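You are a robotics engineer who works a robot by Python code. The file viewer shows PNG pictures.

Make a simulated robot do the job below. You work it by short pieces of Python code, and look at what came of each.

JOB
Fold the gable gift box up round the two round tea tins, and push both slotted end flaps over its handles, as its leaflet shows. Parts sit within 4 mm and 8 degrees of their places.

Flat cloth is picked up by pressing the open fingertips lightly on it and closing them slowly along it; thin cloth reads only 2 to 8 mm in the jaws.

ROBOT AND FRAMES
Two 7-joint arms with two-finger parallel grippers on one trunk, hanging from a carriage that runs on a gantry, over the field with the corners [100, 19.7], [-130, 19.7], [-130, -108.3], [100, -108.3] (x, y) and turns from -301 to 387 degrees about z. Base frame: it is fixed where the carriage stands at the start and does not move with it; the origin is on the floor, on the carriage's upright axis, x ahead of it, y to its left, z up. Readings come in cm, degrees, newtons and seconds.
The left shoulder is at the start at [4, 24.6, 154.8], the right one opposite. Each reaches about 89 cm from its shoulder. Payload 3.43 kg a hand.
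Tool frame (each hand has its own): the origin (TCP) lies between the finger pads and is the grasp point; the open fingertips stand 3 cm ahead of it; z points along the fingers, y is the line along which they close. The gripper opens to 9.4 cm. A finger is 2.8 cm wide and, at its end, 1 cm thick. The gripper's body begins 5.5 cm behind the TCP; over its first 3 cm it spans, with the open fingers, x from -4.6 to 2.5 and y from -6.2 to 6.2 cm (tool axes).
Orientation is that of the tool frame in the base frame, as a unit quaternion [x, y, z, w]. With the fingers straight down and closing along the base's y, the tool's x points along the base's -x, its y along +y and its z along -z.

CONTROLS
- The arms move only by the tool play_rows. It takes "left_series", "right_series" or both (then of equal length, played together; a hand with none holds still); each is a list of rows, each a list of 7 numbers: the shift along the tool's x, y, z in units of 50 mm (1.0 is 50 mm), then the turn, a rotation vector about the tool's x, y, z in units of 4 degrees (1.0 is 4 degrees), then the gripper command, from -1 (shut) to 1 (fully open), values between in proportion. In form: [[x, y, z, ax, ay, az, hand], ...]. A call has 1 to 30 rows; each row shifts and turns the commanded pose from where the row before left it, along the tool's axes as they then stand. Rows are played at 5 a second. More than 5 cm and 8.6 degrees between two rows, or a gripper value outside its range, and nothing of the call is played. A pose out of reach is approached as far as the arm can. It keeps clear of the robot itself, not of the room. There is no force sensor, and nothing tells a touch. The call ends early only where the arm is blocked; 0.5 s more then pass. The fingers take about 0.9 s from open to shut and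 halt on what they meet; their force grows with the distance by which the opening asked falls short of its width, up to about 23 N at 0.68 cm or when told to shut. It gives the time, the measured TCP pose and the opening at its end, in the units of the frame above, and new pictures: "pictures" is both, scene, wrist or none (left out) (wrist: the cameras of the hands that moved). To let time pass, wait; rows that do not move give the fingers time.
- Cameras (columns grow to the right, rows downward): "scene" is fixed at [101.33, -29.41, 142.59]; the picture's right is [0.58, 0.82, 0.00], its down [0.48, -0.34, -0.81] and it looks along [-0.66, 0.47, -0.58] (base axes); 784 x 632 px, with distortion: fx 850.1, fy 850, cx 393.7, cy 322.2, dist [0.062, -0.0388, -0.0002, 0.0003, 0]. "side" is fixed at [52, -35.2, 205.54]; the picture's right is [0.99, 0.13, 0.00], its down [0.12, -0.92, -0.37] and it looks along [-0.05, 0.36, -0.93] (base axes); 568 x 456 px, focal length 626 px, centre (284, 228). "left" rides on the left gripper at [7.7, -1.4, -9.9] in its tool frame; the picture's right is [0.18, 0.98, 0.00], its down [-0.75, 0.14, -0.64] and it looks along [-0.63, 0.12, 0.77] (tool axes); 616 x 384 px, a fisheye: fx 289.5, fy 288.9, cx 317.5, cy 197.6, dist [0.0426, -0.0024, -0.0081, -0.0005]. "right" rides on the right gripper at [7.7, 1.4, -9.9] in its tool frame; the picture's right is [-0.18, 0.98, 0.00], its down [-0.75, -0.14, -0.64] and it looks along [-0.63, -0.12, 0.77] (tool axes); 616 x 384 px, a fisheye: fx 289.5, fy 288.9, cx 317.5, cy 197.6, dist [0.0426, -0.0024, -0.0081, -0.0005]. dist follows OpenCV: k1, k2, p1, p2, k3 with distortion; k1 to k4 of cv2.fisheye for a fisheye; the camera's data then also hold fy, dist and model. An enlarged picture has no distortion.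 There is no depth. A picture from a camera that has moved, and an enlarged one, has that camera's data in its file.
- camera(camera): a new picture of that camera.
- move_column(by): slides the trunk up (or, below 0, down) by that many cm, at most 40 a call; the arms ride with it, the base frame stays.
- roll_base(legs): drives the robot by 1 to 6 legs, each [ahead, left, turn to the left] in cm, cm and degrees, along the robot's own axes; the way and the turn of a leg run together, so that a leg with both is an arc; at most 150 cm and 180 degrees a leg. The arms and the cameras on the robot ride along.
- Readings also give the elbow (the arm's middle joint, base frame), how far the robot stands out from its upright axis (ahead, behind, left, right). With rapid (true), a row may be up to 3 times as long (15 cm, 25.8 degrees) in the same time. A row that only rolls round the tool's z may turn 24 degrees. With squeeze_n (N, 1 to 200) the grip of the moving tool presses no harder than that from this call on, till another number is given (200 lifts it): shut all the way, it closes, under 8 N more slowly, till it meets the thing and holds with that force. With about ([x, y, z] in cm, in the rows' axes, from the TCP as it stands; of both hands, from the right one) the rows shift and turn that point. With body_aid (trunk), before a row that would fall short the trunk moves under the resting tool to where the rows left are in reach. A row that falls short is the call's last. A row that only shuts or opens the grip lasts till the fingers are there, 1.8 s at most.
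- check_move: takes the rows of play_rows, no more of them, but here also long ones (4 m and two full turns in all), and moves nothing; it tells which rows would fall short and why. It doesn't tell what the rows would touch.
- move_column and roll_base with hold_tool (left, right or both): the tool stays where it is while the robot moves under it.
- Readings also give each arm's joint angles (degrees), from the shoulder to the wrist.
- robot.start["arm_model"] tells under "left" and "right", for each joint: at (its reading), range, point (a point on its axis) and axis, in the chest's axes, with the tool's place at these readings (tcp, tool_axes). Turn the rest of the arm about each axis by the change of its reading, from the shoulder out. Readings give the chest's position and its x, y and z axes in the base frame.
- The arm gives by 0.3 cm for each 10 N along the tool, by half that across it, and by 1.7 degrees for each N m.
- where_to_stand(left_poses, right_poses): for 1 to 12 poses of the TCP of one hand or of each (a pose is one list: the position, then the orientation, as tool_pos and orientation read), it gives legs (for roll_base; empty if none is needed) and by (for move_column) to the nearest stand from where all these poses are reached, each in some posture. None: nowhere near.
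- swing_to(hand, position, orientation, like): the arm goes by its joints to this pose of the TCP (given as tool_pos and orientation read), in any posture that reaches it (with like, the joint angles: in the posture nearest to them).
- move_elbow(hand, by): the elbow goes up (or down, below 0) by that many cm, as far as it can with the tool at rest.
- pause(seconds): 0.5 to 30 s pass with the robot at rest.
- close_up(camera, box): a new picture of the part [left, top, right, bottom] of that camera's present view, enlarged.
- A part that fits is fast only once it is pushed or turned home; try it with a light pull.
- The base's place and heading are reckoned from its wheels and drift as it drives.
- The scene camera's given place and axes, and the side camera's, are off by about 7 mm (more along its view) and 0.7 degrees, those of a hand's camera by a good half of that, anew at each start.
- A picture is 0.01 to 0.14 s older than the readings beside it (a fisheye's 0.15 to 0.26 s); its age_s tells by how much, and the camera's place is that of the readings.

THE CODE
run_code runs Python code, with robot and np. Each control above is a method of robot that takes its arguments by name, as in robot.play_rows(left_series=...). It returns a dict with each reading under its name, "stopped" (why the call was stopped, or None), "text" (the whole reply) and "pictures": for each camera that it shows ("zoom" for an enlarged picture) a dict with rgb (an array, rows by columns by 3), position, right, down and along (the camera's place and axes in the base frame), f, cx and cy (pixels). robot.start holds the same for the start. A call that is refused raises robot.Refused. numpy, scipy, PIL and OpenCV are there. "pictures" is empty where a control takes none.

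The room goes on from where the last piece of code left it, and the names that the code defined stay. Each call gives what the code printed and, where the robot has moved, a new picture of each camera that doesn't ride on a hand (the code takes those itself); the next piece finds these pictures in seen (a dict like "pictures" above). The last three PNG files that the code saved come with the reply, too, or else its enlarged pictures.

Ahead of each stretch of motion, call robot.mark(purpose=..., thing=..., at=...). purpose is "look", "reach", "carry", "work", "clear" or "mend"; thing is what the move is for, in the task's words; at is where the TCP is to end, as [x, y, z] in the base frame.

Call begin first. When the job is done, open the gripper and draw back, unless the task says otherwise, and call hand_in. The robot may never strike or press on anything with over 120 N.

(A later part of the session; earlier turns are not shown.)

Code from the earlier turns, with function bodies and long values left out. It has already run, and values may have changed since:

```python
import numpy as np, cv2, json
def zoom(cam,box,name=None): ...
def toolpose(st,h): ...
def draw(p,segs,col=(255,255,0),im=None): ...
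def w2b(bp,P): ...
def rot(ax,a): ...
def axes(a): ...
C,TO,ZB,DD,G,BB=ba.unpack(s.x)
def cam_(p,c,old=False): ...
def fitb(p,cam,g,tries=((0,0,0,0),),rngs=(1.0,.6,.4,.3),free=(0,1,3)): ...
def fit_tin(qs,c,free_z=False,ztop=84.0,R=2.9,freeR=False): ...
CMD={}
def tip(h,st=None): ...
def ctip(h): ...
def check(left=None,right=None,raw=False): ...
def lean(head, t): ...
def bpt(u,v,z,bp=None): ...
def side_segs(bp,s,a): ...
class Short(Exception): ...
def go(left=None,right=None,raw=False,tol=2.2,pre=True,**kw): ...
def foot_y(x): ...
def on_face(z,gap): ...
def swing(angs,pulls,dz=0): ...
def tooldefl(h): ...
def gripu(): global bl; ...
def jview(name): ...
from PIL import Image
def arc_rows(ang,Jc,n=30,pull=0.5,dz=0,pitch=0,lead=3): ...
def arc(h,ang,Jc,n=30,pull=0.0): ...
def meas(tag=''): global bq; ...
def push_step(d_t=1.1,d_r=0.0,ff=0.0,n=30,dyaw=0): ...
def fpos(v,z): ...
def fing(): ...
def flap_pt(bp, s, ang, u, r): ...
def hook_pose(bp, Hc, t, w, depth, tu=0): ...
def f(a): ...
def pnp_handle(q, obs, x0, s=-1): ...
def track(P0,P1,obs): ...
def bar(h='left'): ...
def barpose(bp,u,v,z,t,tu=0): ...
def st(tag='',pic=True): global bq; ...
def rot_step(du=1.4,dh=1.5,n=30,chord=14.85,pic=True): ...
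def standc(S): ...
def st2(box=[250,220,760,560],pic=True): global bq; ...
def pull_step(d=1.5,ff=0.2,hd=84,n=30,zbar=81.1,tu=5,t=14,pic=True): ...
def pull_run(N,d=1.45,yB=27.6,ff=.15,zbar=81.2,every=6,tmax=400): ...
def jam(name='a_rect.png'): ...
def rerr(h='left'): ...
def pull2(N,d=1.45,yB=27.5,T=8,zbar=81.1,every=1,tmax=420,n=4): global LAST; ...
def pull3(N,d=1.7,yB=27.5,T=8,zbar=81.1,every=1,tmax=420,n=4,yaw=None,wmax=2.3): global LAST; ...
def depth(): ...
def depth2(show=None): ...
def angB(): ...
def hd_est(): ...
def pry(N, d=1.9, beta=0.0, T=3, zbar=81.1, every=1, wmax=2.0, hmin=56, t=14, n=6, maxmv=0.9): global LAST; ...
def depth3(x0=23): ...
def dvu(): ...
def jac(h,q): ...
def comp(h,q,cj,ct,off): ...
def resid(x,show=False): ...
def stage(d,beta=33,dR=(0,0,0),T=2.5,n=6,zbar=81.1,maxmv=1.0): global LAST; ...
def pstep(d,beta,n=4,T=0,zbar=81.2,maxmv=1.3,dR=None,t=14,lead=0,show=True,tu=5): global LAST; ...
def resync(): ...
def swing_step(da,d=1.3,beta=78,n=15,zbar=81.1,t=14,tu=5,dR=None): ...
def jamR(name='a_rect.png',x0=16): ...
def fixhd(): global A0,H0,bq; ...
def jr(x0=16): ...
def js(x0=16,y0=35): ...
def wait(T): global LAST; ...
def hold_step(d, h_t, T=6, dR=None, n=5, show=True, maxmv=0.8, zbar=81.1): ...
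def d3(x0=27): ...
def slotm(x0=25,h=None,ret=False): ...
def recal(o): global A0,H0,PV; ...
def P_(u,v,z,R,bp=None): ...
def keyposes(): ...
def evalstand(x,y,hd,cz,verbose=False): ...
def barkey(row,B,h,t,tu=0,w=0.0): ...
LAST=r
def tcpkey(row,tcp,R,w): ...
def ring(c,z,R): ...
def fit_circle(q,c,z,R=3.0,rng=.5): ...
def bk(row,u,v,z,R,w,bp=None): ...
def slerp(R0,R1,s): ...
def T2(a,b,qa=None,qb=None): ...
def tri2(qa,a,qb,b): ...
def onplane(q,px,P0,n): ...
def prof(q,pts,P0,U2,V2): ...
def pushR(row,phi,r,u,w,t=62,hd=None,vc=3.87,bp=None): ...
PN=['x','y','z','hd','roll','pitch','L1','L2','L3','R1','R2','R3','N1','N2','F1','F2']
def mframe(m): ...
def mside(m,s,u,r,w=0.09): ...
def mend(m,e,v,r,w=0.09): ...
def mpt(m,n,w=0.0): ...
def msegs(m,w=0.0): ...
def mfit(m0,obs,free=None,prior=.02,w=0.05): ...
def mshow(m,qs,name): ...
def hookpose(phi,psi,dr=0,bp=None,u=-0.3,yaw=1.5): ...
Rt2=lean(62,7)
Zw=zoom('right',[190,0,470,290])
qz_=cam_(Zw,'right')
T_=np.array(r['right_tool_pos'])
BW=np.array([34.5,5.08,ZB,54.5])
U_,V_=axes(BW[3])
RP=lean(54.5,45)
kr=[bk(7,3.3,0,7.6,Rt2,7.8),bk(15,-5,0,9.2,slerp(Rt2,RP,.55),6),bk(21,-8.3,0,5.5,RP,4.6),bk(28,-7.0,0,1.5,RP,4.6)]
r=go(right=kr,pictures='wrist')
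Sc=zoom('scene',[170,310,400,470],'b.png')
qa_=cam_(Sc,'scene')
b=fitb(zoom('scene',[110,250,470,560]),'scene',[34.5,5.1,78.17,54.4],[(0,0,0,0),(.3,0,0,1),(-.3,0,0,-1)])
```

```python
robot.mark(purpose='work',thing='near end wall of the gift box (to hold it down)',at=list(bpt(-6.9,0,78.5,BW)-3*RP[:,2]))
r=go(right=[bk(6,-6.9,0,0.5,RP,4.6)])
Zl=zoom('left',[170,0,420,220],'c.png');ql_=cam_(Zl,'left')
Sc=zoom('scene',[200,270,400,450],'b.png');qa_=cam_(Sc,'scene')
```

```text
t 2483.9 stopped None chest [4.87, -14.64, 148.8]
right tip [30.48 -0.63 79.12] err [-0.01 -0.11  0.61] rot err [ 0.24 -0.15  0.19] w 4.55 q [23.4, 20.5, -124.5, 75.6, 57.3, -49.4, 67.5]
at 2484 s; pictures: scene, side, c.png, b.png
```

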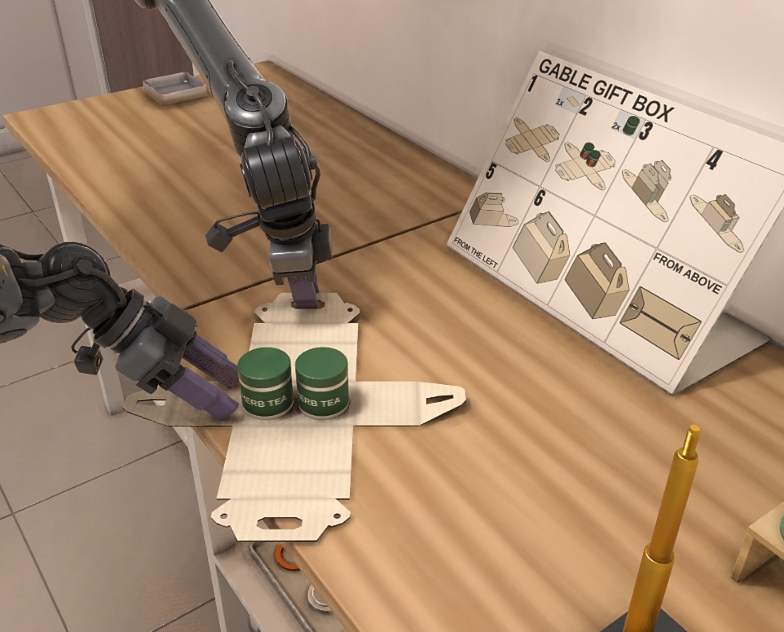

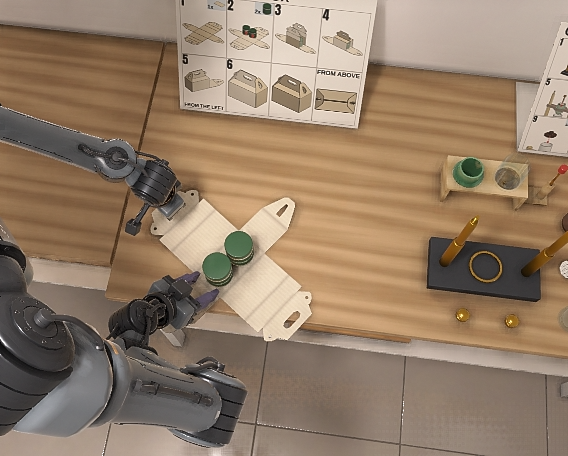

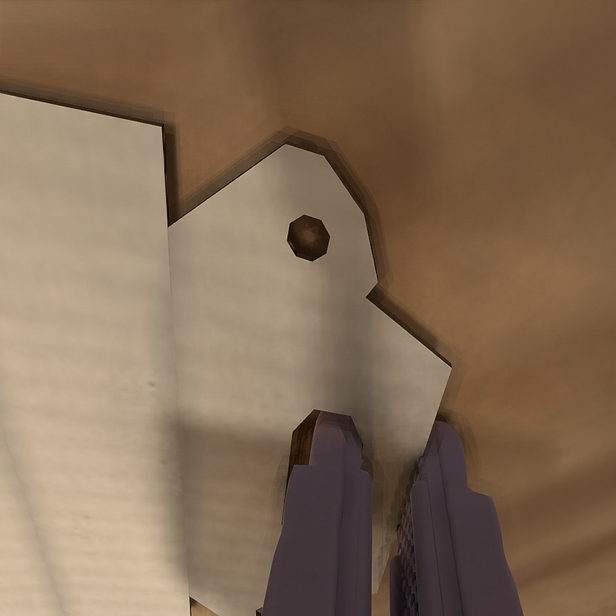

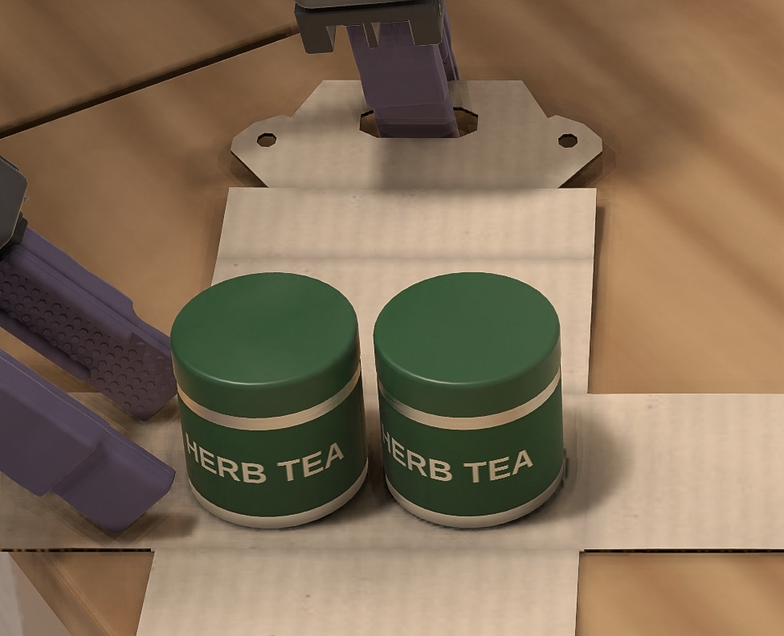

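```python
M0=dict.fromkeys(PN,0.);M0.update(x=34.55,y=5.1,z=78.1,hd=54.5,L3=14,F2=10)
M=mfit(M0,[(ql_,dict(rLN=(162,126),hLN=(308,238),tLN=(451,367))),(qa_,dict(rLN=(229,187),rLF=(596,188),hLN=(267,140),hLF=(568,141),tLN=(324,81),tLF=(523,80),cLF=(588,393),cRN=(151,549),cRF=(580,550)))],free=['x','y','hd','L1','L2','L3'],w=.09)
Ob_=mside(M,-1,0,10.95+1e-6);eu=mside(M,-1,1,10.95+1e-6)-Ob_;er=mside(M,-1,0,11.95)-Ob_;nn=np.cross(eu,er)
for px in [(162,126),(168,227),(286,144),(324,154),(363,212),(378,283),(367,296),(451,367),(308,238)]:
    X=onplane(ql_,px,Ob_,nn)-Ob_;print(px,round(X@eu,2),round(X@er,2))
Bm=mside(M,-1,-.2,15.76,0);pL,RLa=toolpose(LAST,'left');BT2=RLa.T@(Bm-tip('left'));print('bar in tool',BT2,w2b(BW,Bm),Bm[2]-78,w2b(BW,tip('left')))
RL0=CMD['left'][1];cb=ctip('left')+RL0@BT2;ub=w2b(BW,cb)[0][0];print(w2b(BW,cb),cb[2]-78)
def hook2(phi,psi,t,dr=0):
    f,p=np.radians(phi),np.radians(psi)
    v=3.87+(10.95+dr)*np.cos(f)+4.81*np.cos(p);z=.09+(10.95+dr)*np.sin(f)+4.81*np.sin(p)
    R=rot(U_,t-12)@RL0
    return bpt(ub,-v,78+z,BW)-R@BT2,R
print(hook2(0,14,12)[0]-ctip('left'))
for tE in (30,35,40):
    kl=[(row,*hook2(ph,ps,t,-.15),0) for row,ph,ps,t in((6,10,17,15),(12,32,32,.6*tE),(18,58,48,.85*tE),(24,82,tE+22,tE),(30,95,tE+27,tE))]
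    print(tE);check(left=kl)
```

```text
{'x': 34.52, 'y': 5.12, 'z': 78.1, 'hd': 54.5, 'roll': 0.0, 'pitch': 0.0, 'L1': 2.2, 'L2': 1.1, 'L3': 8.5, 'R1': 0.0, 'R2': 0.0, 'R3': 0.0, 'N1': 0.0, 'N2': 0.0, 'F1': 0.0, 'F2': 10.0} res px med/max 2.0 7.8
(162, 126) -6.78 -0.0
(168, 227) -5.29 0.0
(286, 144) -6.94 1.92
(324, 154) -6.93 2.53
(363, 212) -6.23 3.3
(378, 283) -5.11 3.79
(367, 296) -4.83 3.64
(451, 367) -3.75 5.62
(308, 238) -5.62 2.43
bar in tool [ 0.08  0.12 -1.16] [[ -0.16 -19.53]] 1.5684107397983382 [[  0.04 -19.64]]
[[ -0.24 -19.57]] 1.5170099024084038
[ 0.07 -0.05 -0.26]
30
left_series 30 max step 1.1 turn 1.5
every row is in reach
35
left_series 30 max step 1.1 turn 1.6
every row is in reach
40
left_series 30 max step 1.1 turn 1.8
left hand would fall short: row 23 (row 23: joint 6 at its end (1 is at the shoulder); short by 1.1 cm and 1.0 degrees; no clear posture reaches the last pose from here; it does with the tool turned by [-9.0, -12.0, -1.0] degrees about the base axes; with body_aid the robot looks for a place from which the rows are in reach)
at 2484 s; pictures: scene, side
```

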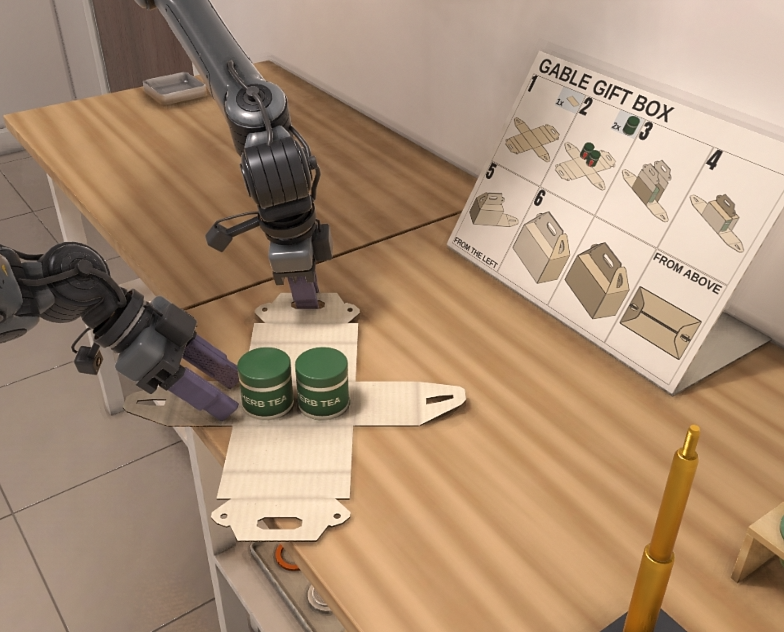

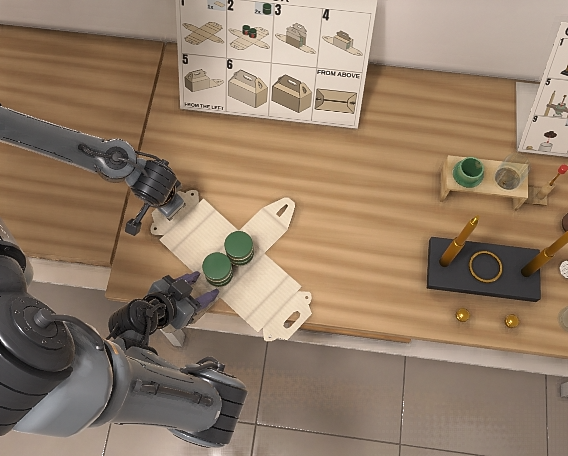

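```python
kl=[(row,*hook2(ph,ps,t,-.08),0) for row,ph,ps,t in((5,8,17,14),(10,24,28,19),(15,43,44,25),(21,60,58,30))]
robot.mark(purpose='work',thing='left side wall of the gift box',at=list(kl[-1][1]-3*kl[-1][2][:,2]))
r=go(left=kl,pictures='wrist')
Image.fromarray(r['pictures']['left']['rgb']).save('c.png')
Sc=zoom('scene',[170,230,430,460],'b.png');qa_=cam_(Sc,'scene')
Rw=zoom('right',[300,60,616,300],'a.png')
```

```text
t 2488.7 stopped None chest [4.88, -14.65, 148.77]
left tip [24.58 12.26 90.75] err [0.15 0.08 0.23] rot err [-0.56  0.14  0.17] w 1.17 q [13.9, 3.8, -59.0, 80.6, -11.2, -110.0, 74.4]
at 2489 s; pictures: scene, side, c.png, b.png, a.png
```

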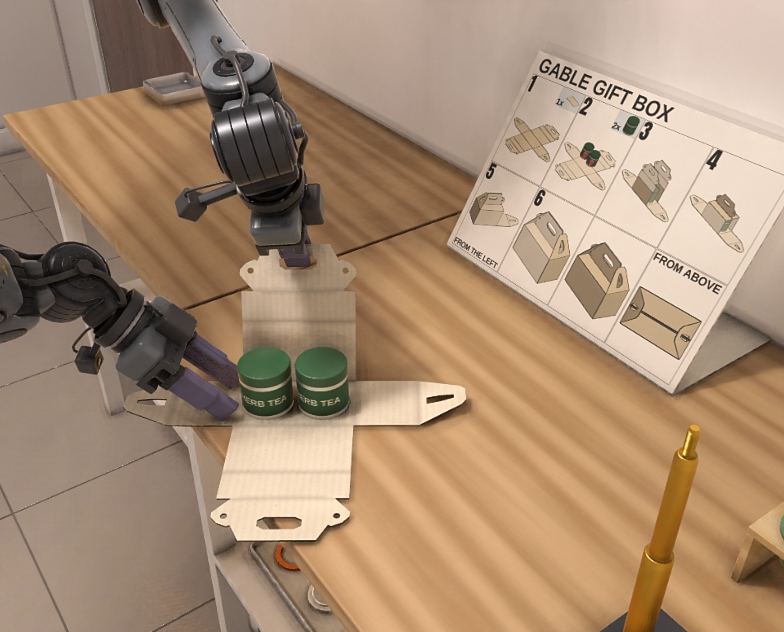

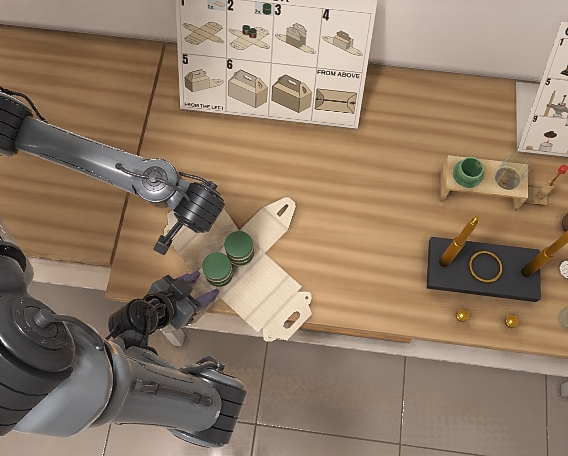

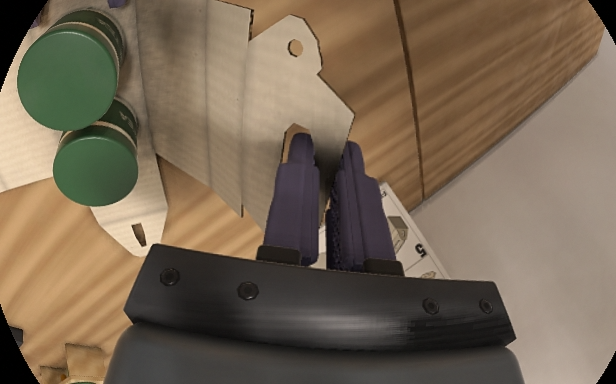

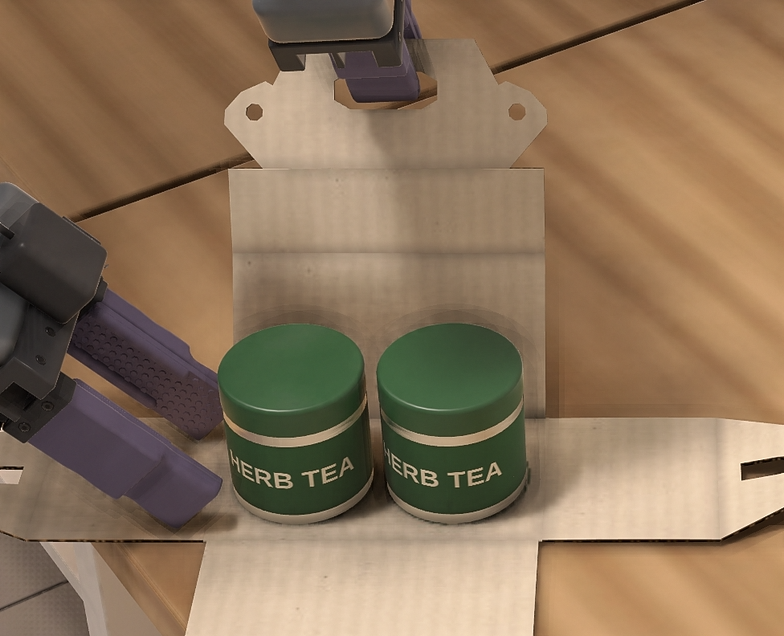

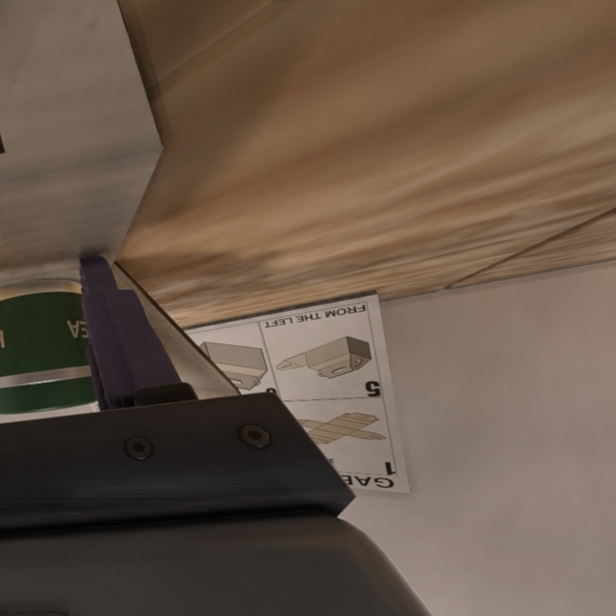

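```python
kl=[(row,*hook2(ph,ps,t,-.12),0) for row,ph,ps,t in((6,70,63,32),(12,84,67,34),(18,94,68,34))]
robot.mark(purpose='work',thing='left side wall of the gift box',at=list(kl[-1][1]-3*kl[-1][2][:,2]))
r=go(left=kl,pictures='wrist')
Zl=zoom('left',[0,0,440,330],'c.png');ql_=cam_(Zl,'left')
Sc=zoom('scene',[170,210,430,460],'b.png');qa_=cam_(Sc,'scene')
Rw=zoom('right',[230,60,500,300],'a.png')
```

```text
t 2492.7 stopped None chest [4.88, -14.67, 148.76]
left tip [30.03  8.   92.38] err [-0.02 -0.17  0.07] rot err [-0.96 -0.55  0.14] w 0.39 q [19.8, -8.1, -62.3, 66.9, -9.4, -112.5, 75.7]
at 2493 s; pictures: scene, side, c.png, b.png, a.png
```

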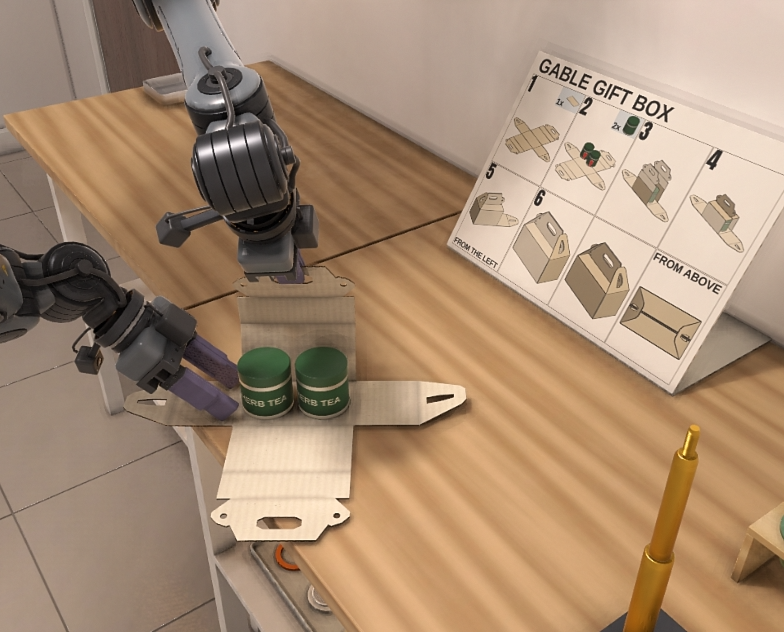

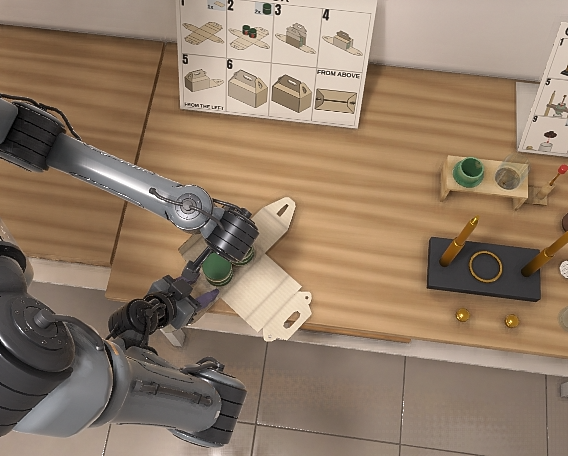

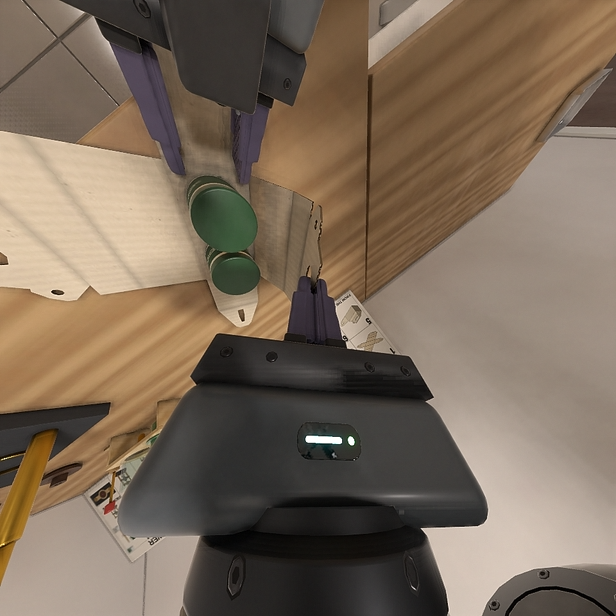

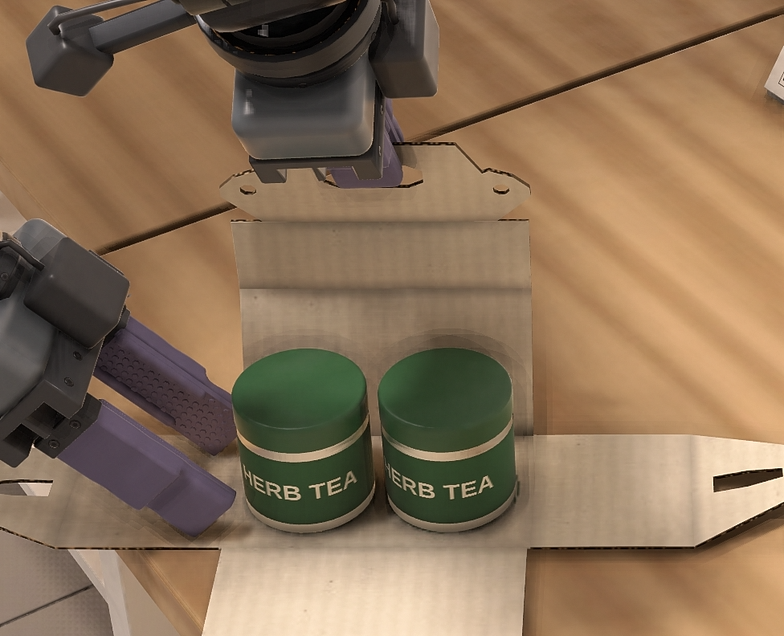

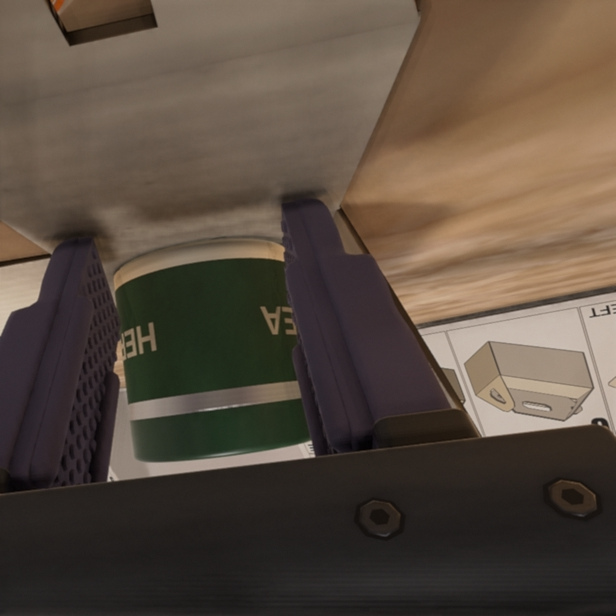

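```python
M0=dict(M);M0.update(L1=70,L2=25,L3=15)
M=mfit(M0,[(ql_,dict(cLN=(250,176),wLN=(296,194),rLN=(313,203),cLF=(258,279))),(qa_,dict(rLN=(231,221),rLF=(530,220),wLN=(240,289),wLF=(532,289),hLN=(248,189),hLF=(501,189),tLF=(457,144),cLF=(533,434),cRN=(219,547),cRF=(527,548)))],free=['x','y','hd','L1','L2','L3'],w=.09)
mshow(M,[qa_,ql_],'a.png')
Bm=mside(M,-1,-.2,15.76,0);pL,RLa=toolpose(LAST,'left');BT3=RLa.T@(Bm-tip('left'));print('bar in tool',BT3,w2b(BW,Bm),Bm[2]-78)
Zl2=zoom('left',[250,90,400,240],'c.png')
```

```text
{'x': 34.6, 'y': 5.17, 'z': 78.1, 'hd': 54.3, 'roll': 0.0, 'pitch': 0.0, 'L1': 71.3, 'L2': 16.2, 'L3': 21.6, 'R1': 0.0, 'R2': 0.0, 'R3': 0.0, 'N1': 0.0, 'N2': 0.0, 'F1': 0.0, 'F2': 10.0} res px med/max 1.3 7.8
bar in tool [-0.27 -0.03 -0.99] [[-0.05 -4.76]] 15.207110185968546
at 2493 s; pictures: a.png, c.png
```

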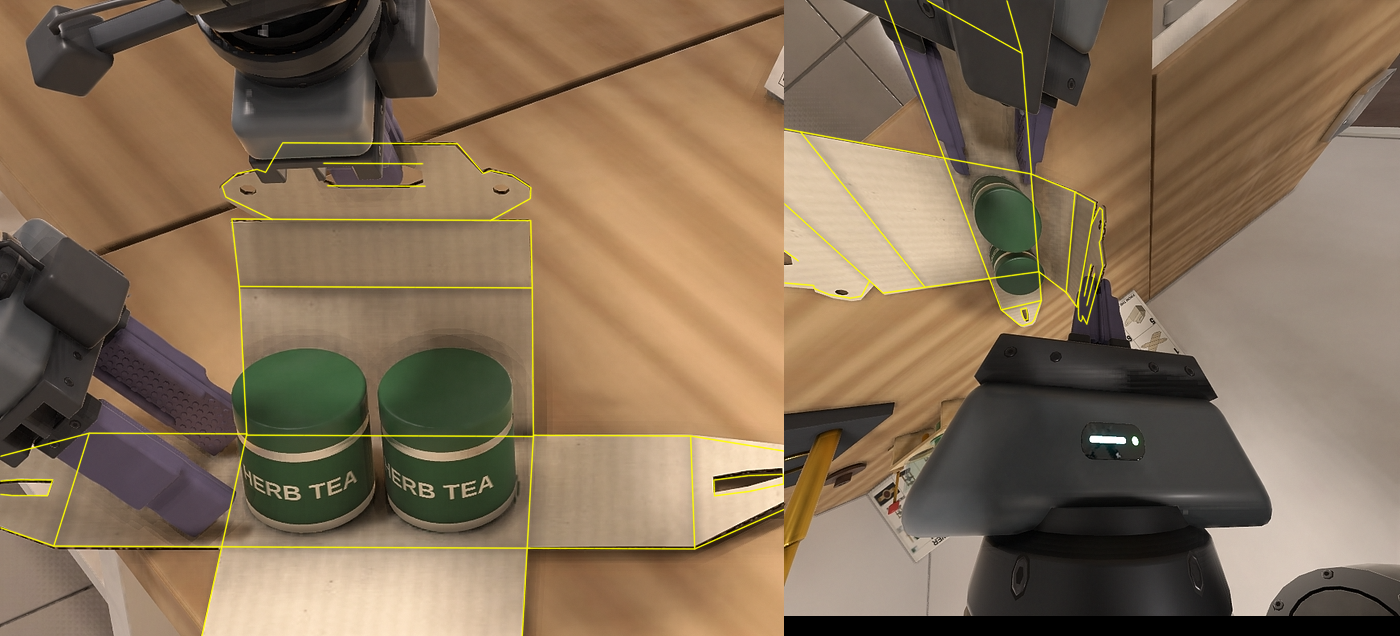

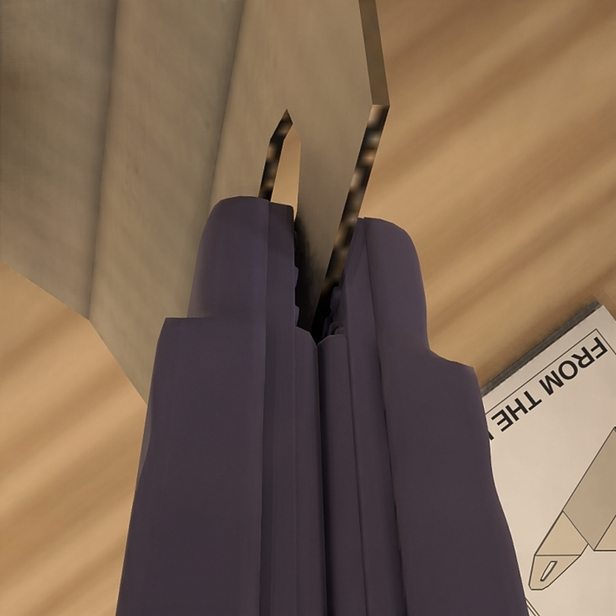

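```python
cb=ctip('left')+CMD['left'][1]@BT3;ub=w2b(BW,cb)[0][0];print(w2b(BW,cb),cb[2]-78)
def hook3(v,z,t):
    R=rot(U_,t-12)@RL0;return bpt(ub,v,78+z,BW)-R@BT3,R
kl=[(7,*hook3(-3.6,15.45,25),0),(15,*hook3(-1.8,15.5,17),0)]
robot.mark(purpose='work',thing='left side wall of the gift box',at=list(kl[-1][1]-3*kl[-1][2][:,2]))
r=go(left=kl,pictures='wrist')
Zl=zoom('left',[100,0,440,330],'c.png');ql_=cam_(Zl,'left')
Sc=zoom('scene',[170,210,430,460],'b.png');qa_=cam_(Sc,'scene')
Rw=zoom('right',[230,60,500,300],'a.png')
```

```text
[[ 0.12 -4.87]] 15.156052744337302
t 2495.9 stopped None chest [4.87, -14.66, 148.77]
left tip [32.72  6.3  92.74] err [-0.02  0.04  0.21] rot err [-0.41  0.1  -0.16] w 0.09 q [15.1, -4.8, -57.6, 77.9, -9.0, -103.4, 73.6]
at 2496 s; pictures: scene, side, c.png, b.png, a.png
```

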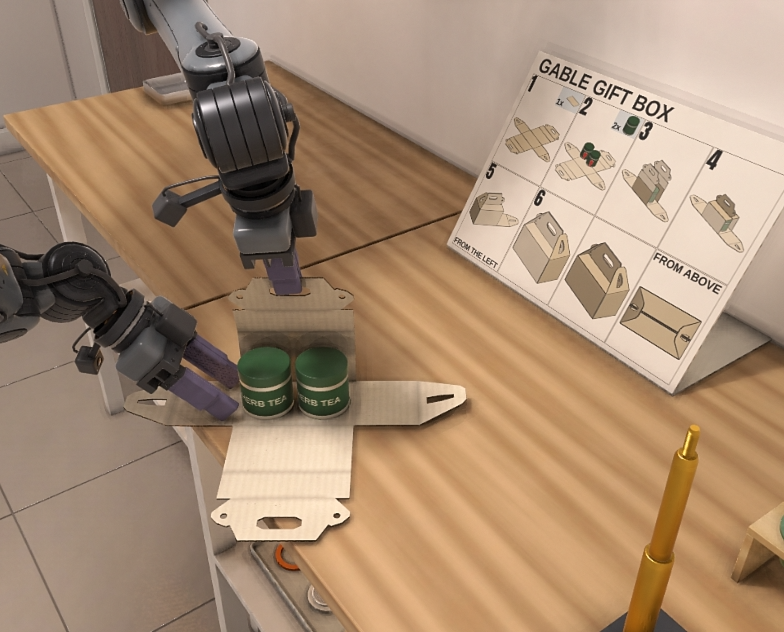

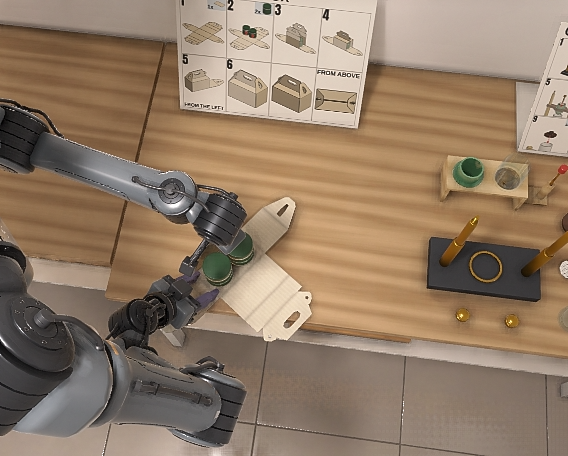

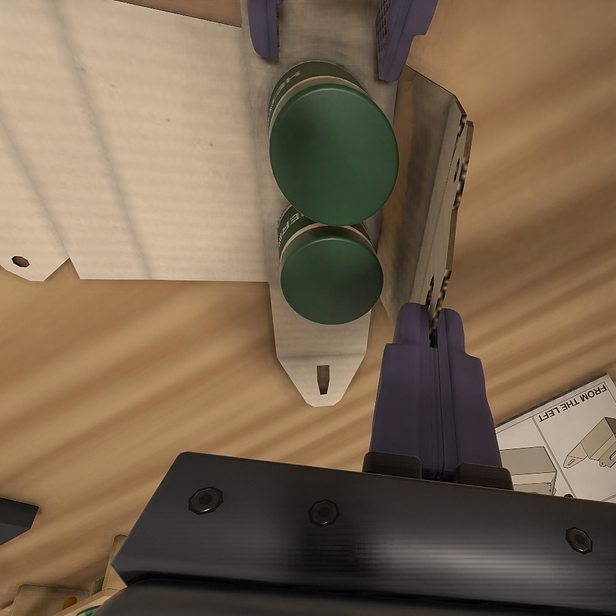

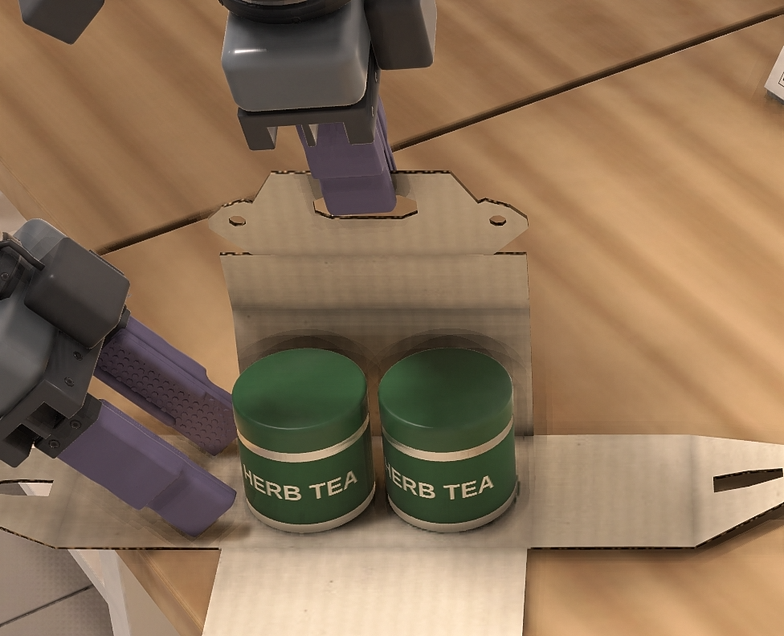

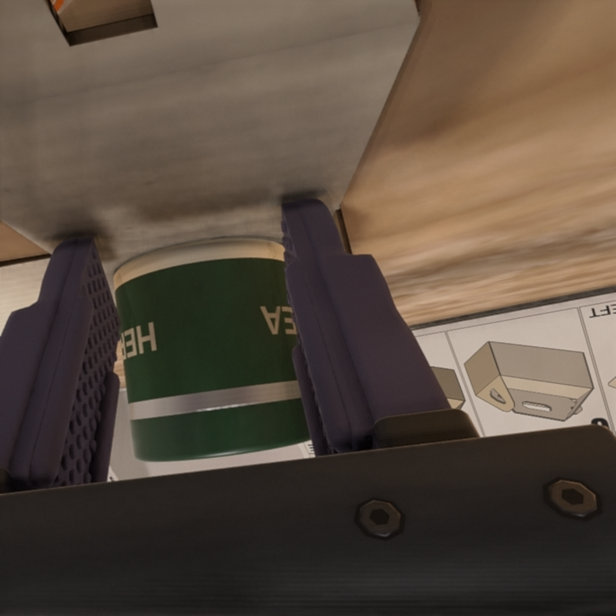

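```python
M0=dict(M);M0.update(L1=88,L2=15,L3=0)
M=mfit(M0,[(ql_,dict(cLN=(407,66),wLN=(456,96),rLN=(466,113),cRF=(268,282),cRN=(241,26))),(qa_,dict(rLN=(220,254),rLF=(527,254),wLN=(235,309),wLF=(530,308),hLN=(237,220),hLF=(498,220),tLF=(450,172),tLN=(271,172),cLF=(533,434),cRN=(219,547),cRF=(527,548)))],free=['x','y','hd','L1','L2','L3'],w=.09)
mshow(M,[qa_,ql_],'a.png')
```

```text
{'x': 34.64, 'y': 5.09, 'z': 78.1, 'hd': 54.3, 'roll': 0.0, 'pitch': 0.0, 'L1': 85.8, 'L2': 18.3, 'L3': 3.1, 'R1': 0.0, 'R2': 0.0, 'R3': 0.0, 'N1': 0.0, 'N2': 0.0, 'F1': 0.0, 'F2': 10.0} res px med/max 1.3 5.4
at 2496 s; pictures: a.png
```

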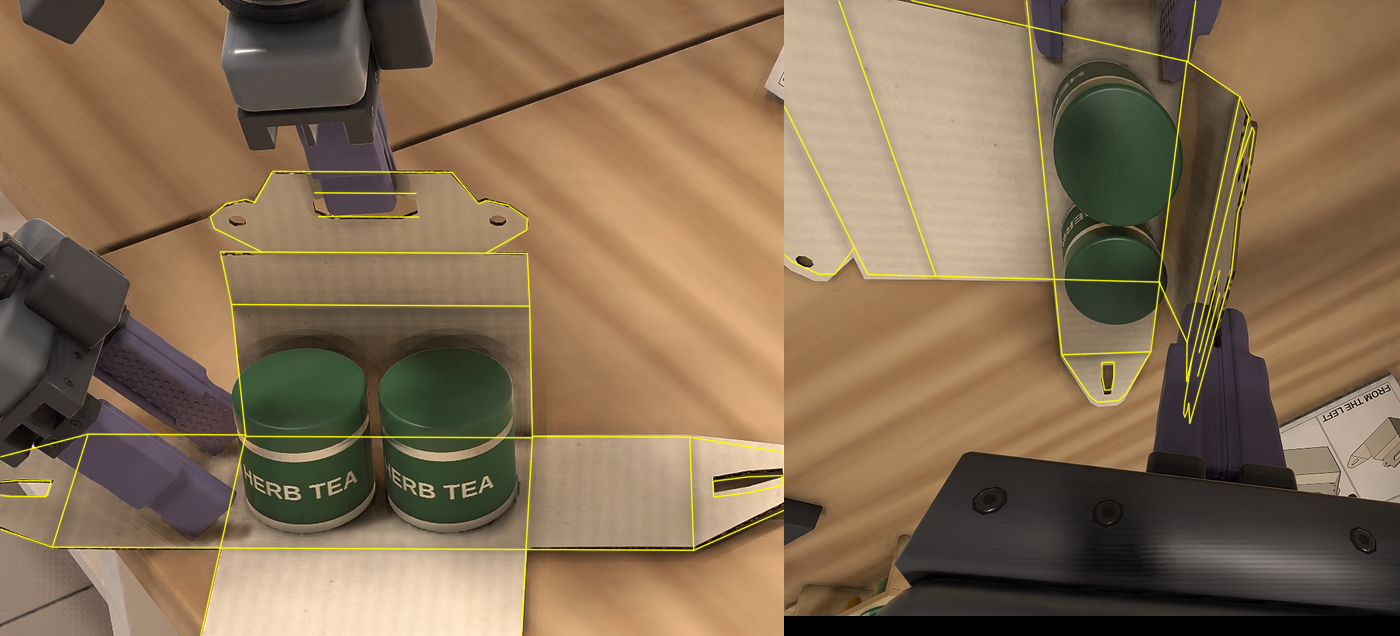

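```python
kl=[(7,*hook3(-0.1,15.25,18),0),(13,*hook3(-5.0,15.5,8),0.6),(19,*hook3(-8.0,18.0,0),3)]
check(left=kl)
robot.mark(purpose='work',thing='left side wall of the gift box',at=list(kl[-1][1]-3*kl[-1][2][:,2]))
r=go(left=kl,pictures='wrist')
Zl=zoom('left',[100,0,500,330],'c.png');ql_=cam_(Zl,'left')
Sc=zoom('scene',[170,210,430,460],'b.png');qa_=cam_(Sc,'scene')
```

```text
left_series 19 max step 1.2 turn 2.2
every row is in reach
t 2499.9 stopped None chest [4.88, -14.64, 148.77]
left tip [28.03  9.81 94.91] err [ 0.1   0.12 -0.08] rot err [-0.32 -0.04  0.04] w 3.06 q [-1.0, 5.6, -41.7, 103.0, -11.4, -94.8, 63.0]
at 2500 s; pictures: scene, side, c.png, b.png
```

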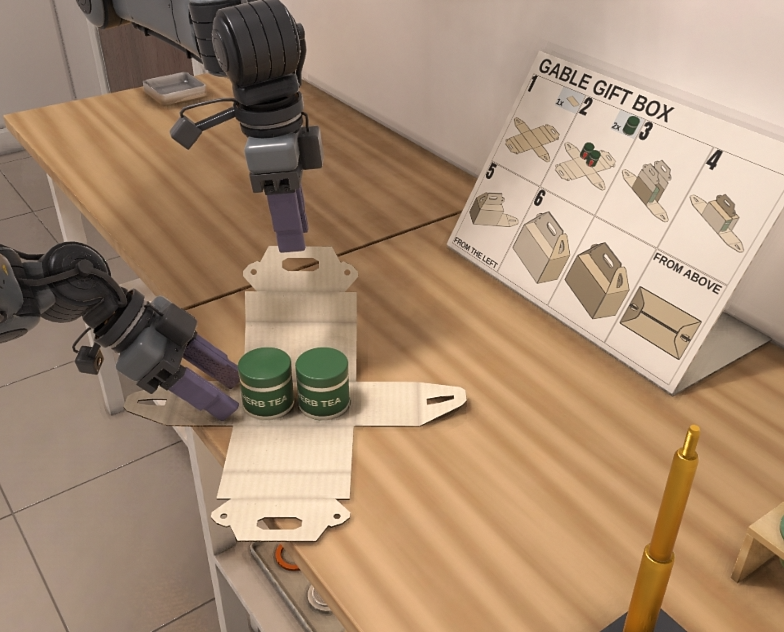

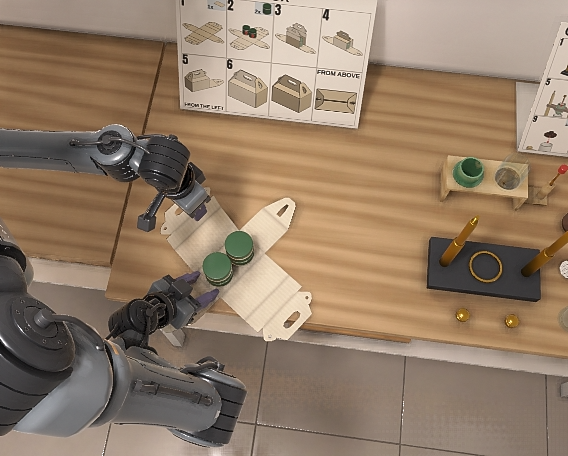

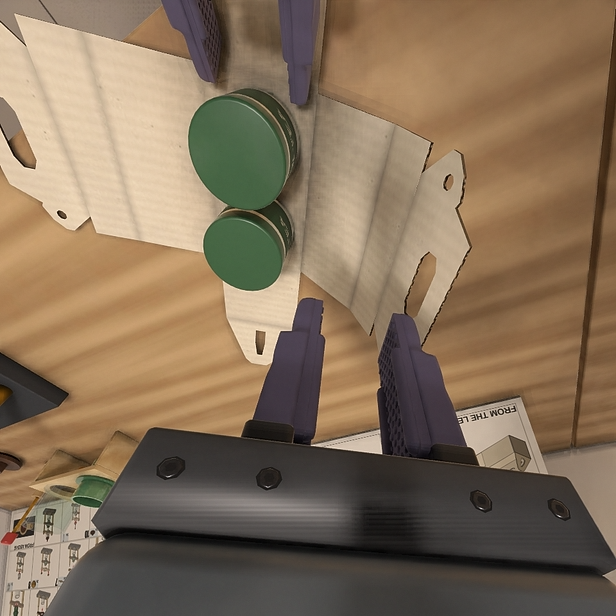

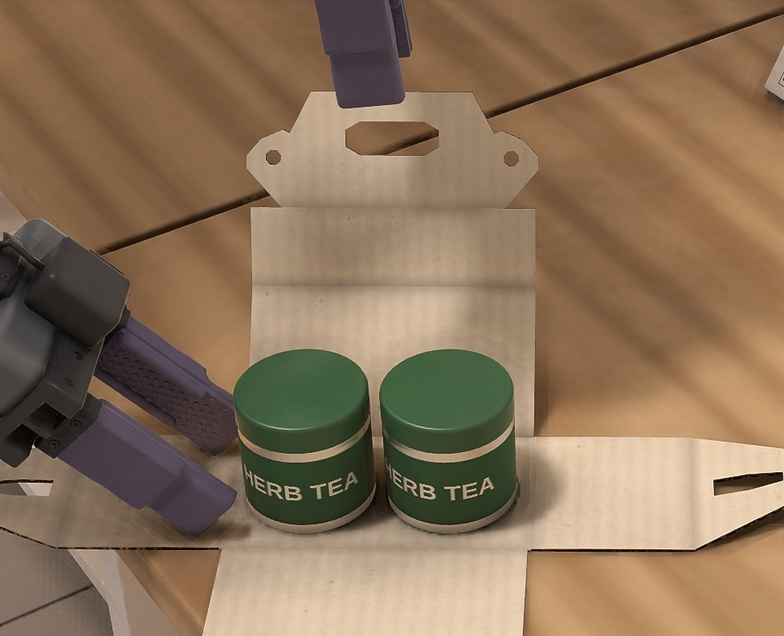

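```python
M0=dict(M);M0.update(L1=50,L2=5,L3=0)
M=mfit(M0,[(ql_,dict(cLN=(317,93),rLN=(431,143),hLN=(448,182),tLN=(470,247),cLF=(301,271),rLF=(371,335),cRN=(192,59),rRN=(17,14),rRF=(96,232))),(qa_,dict(rLN=(251,208),rLF=(536,209),wLN=(252,286),wLF=(535,286),hLN=(273,157),hLF=(511,158),tLF=(471,92),tLN=(311,92),cLF=(534,436),cRN=(220,548),cRF=(528,550)))],free=['x','y','hd','L1','L2','L3'],w=.09)
mshow(M,[qa_,ql_],'a.png')
RL=CMD['left'][1];RB=lean(135,55)
kl=[(6,bpt(-3,-7,95.5,BW),slerp(RL,RP,.15),3.5),(16,bpt(-9.5,-2.5,89,BW),slerp(RL,RP,.75),4.6),bk(23,-8.6,0,4.6,RP,4.6),bk(30,-6.9,0,0.55,RP,4.6)]
kr=[bk(4,-8.2,0.5,3.4,RP,4),bk(10,-12,9,5.5,slerp(RP,RB,.35),2),bk(17,-11.5,18,2.5,slerp(RP,RB,.8),0),bk(23,-8.5,20,-2.2,RB,0),bk(30,-4.8,16.3,-2.6,RB,0)]
check(left=kl,right=kr)
```

```text
{'x': 34.73, 'y': 5.14, 'z': 78.1, 'hd': 54.5, 'roll': 0.0, 'pitch': 0.0, 'L1': 42.2, 'L2': 16.7, 'L3': 4.3, 'R1': 0.0, 'R2': 0.0, 'R3': 0.0, 'N1': 0.0, 'N2': 0.0, 'F1': 0.0, 'F2': 10.0} res px med/max 0.9 6.4
left_series 30 max step 1.4 turn 2.7
right_series 30 max step 2.2 turn 6.2
left hand would fall short: row 28, 29 (row 28: the arm would meet the robot's body; short by 0.5 cm and 0.0 degrees; the last pose is in reach with the trunk moved by -20.0 cm; with body_aid the robot looks for a place from which the rows are in reach)
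at 2500 s; pictures: scene, side, a.png
```

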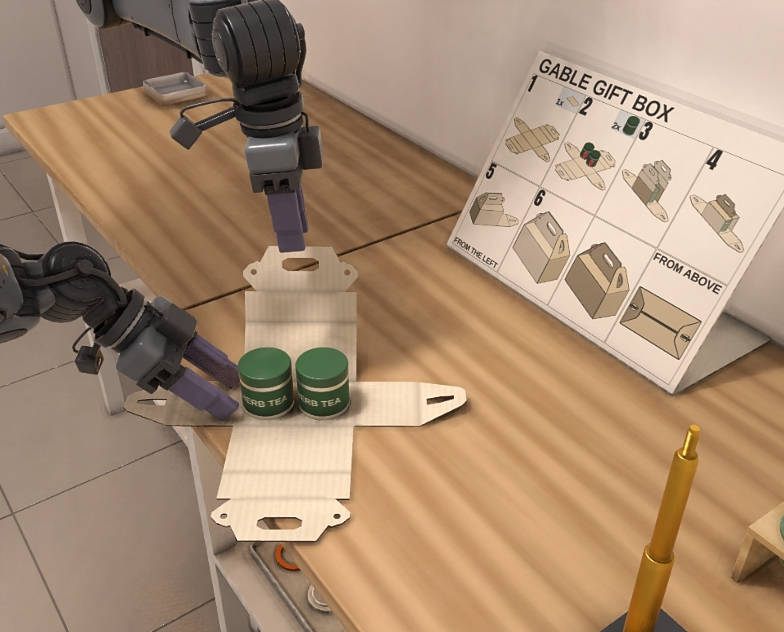

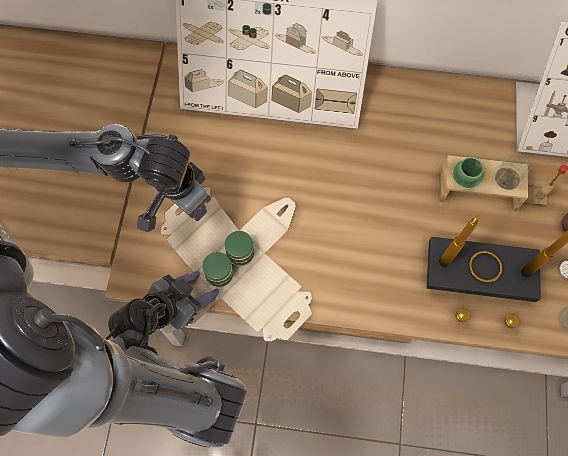

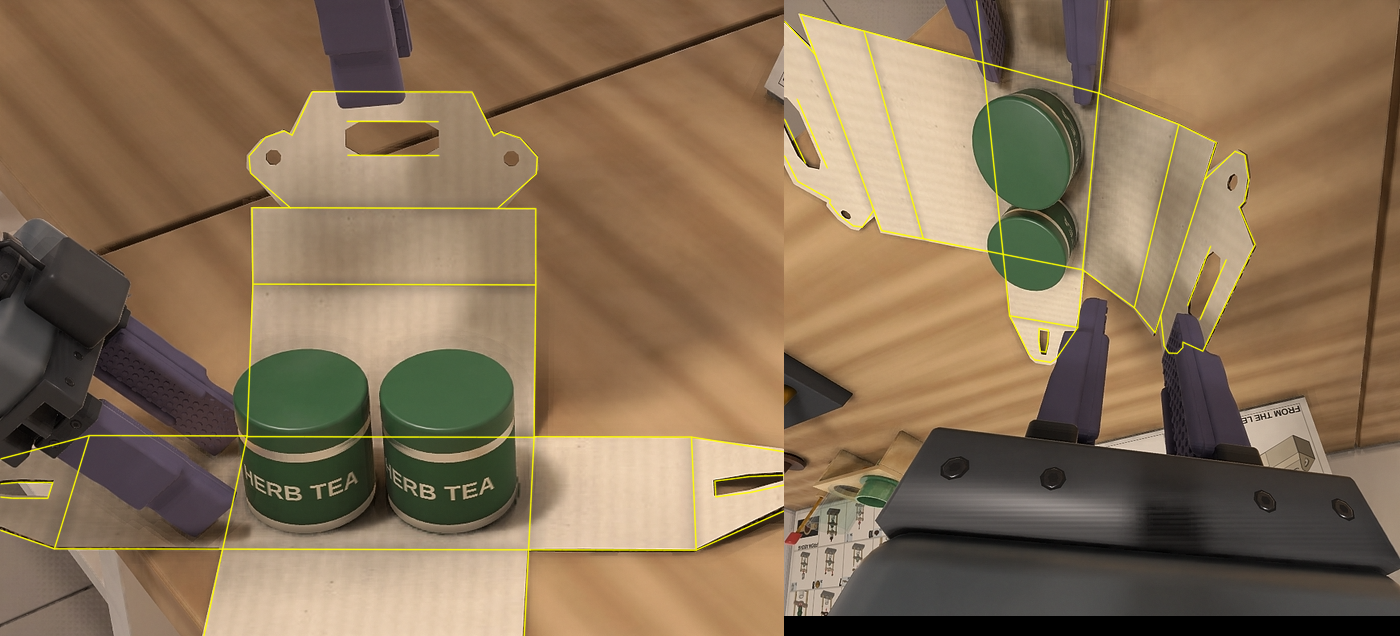

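```python
BW=np.array([34.62,5.12,ZB,54.5]);U_,V_=axes(BW[3])
for hd,t in ((44,45),(38,45),(30,48),(54.5,38),(44,52)):
    RPl=lean(hd,t)
    kl=[(6,bpt(-3,-7,95.5,BW),slerp(RL,RPl,.15),3.5),(16,bpt(-9.8,-2.8,89,BW),slerp(RL,RPl,.75),4.4),bk(23,-9,-.3,4.6,RPl,4.4),bk(30,-7.3,0,0.55,RPl,4.4)]
    print(hd,t);check(left=kl,right=kr)
```

```text
44 45
left_series 30 max step 1.4 turn 2.8
right_series 30 max step 2.2 turn 6.2
every row is in reach
38 45
left_series 30 max step 1.4 turn 3.0
right_series 30 max step 2.2 turn 6.2
every row is in reach
30 48
left_series 30 max step 1.4 turn 3.4
right_series 30 max step 2.2 turn 6.2
every row is in reach
54.5 38
left_series 30 max step 1.4 turn 2.3
right_series 30 max step 2.2 turn 6.2
every row is in reach
44 52
left_series 30 max step 1.4 turn 3.3
right_series 30 max step 2.2 turn 6.2
left hand would fall short: row 27, 28, 29 (row 27: the arm would meet the robot's body; short by 0.8 cm and 0.0 degrees; the last pose is in reach with the trunk moved by -20.0 cm; with body_aid the robot looks for a place from which the rows are in reach)
at 2500 s; pictures: scene, side
```

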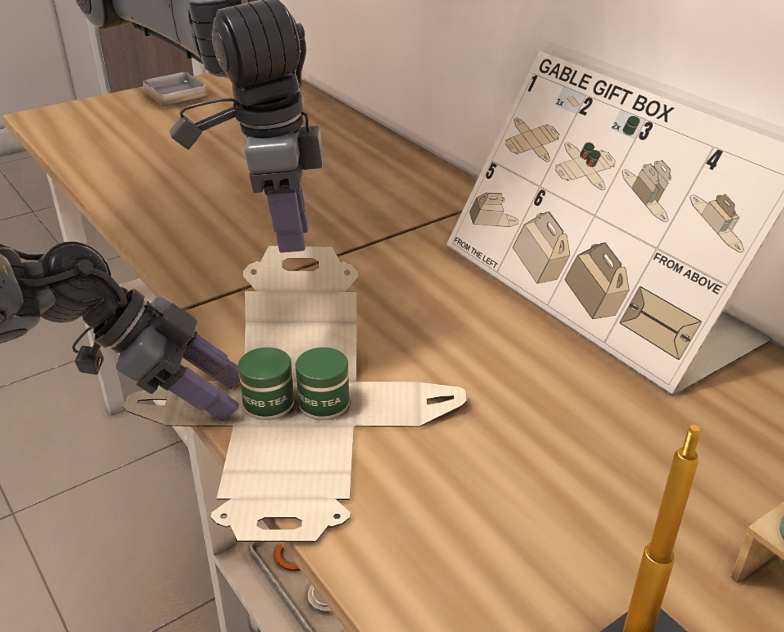

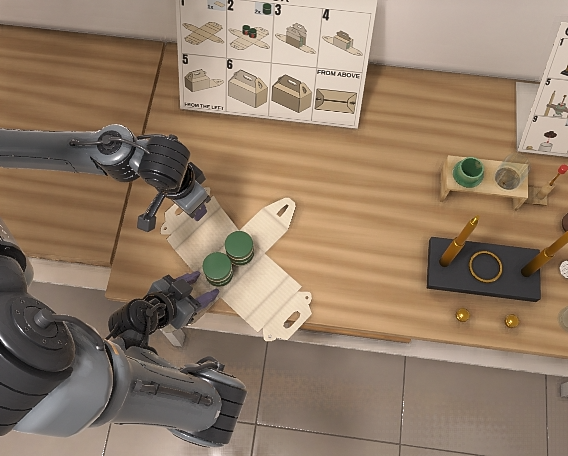

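```python
RPl=lean(42,44)
kl=[(6,bpt(-3,-7,95.5,BW),slerp(RL,RPl,.15),3.5),(15,bpt(-9.8,-2.8,89,BW),slerp(RL,RPl,.75),4.4),bk(21,-9,-.3,4.6,RPl,4.4),bk(27,-7.5,0,0.9,RPl,4.4),bk(30,-7.5,0,0.5,RPl,4.4)]
kr=[bk(4,-8.2,0.5,3.4,RP,4),bk(10,-12,9,5.5,slerp(RP,RB,.35),2),bk(17,-11.5,18,2.5,slerp(RP,RB,.8),0),bk(23,-8.5,20,-2.3,RB,0),bk(30,-4.8,16.5,-2.8,RB,0)]
check(left=kl,right=kr)
robot.mark(purpose='reach',thing='right side wall of the gift box',at=list(kr[-1][1]-3*RB[:,2]))
r=go(left=kl,right=kr,pictures='wrist')
Image.fromarray(np.vstack([r['pictures']['left']['rgb'],r['pictures']['right']['rgb']])).save('c.png')
Sc=zoom('scene',[140,220,460,560],'b.png');qa_=cam_(Sc,'scene')
```

```text
left_series 30 max step 1.5 turn 3.1
right_series 30 max step 2.2 turn 6.2
every row is in reach
t 2506.2 stopped None chest [4.93, -14.68, 148.91]
left tip [30.4  -1.12 79.14] err [ 0.12 -0.15  0.62] rot err [ 0.21 -0.53  0.23] w 4.47 q [32.5, -8.9, -135.5, 60.3, 12.4, -73.2, 121.1]
right tip [45.29 -8.39 75.36] err [ 0.04 -0.01  0.16] rot err [-0.09  0.16  0.17] w 0.02 q [27.5, 24.2, -113.7, 18.8, 17.7, 62.7, 42.2]
at 2506 s; pictures: scene, side, c.png, b.png
```

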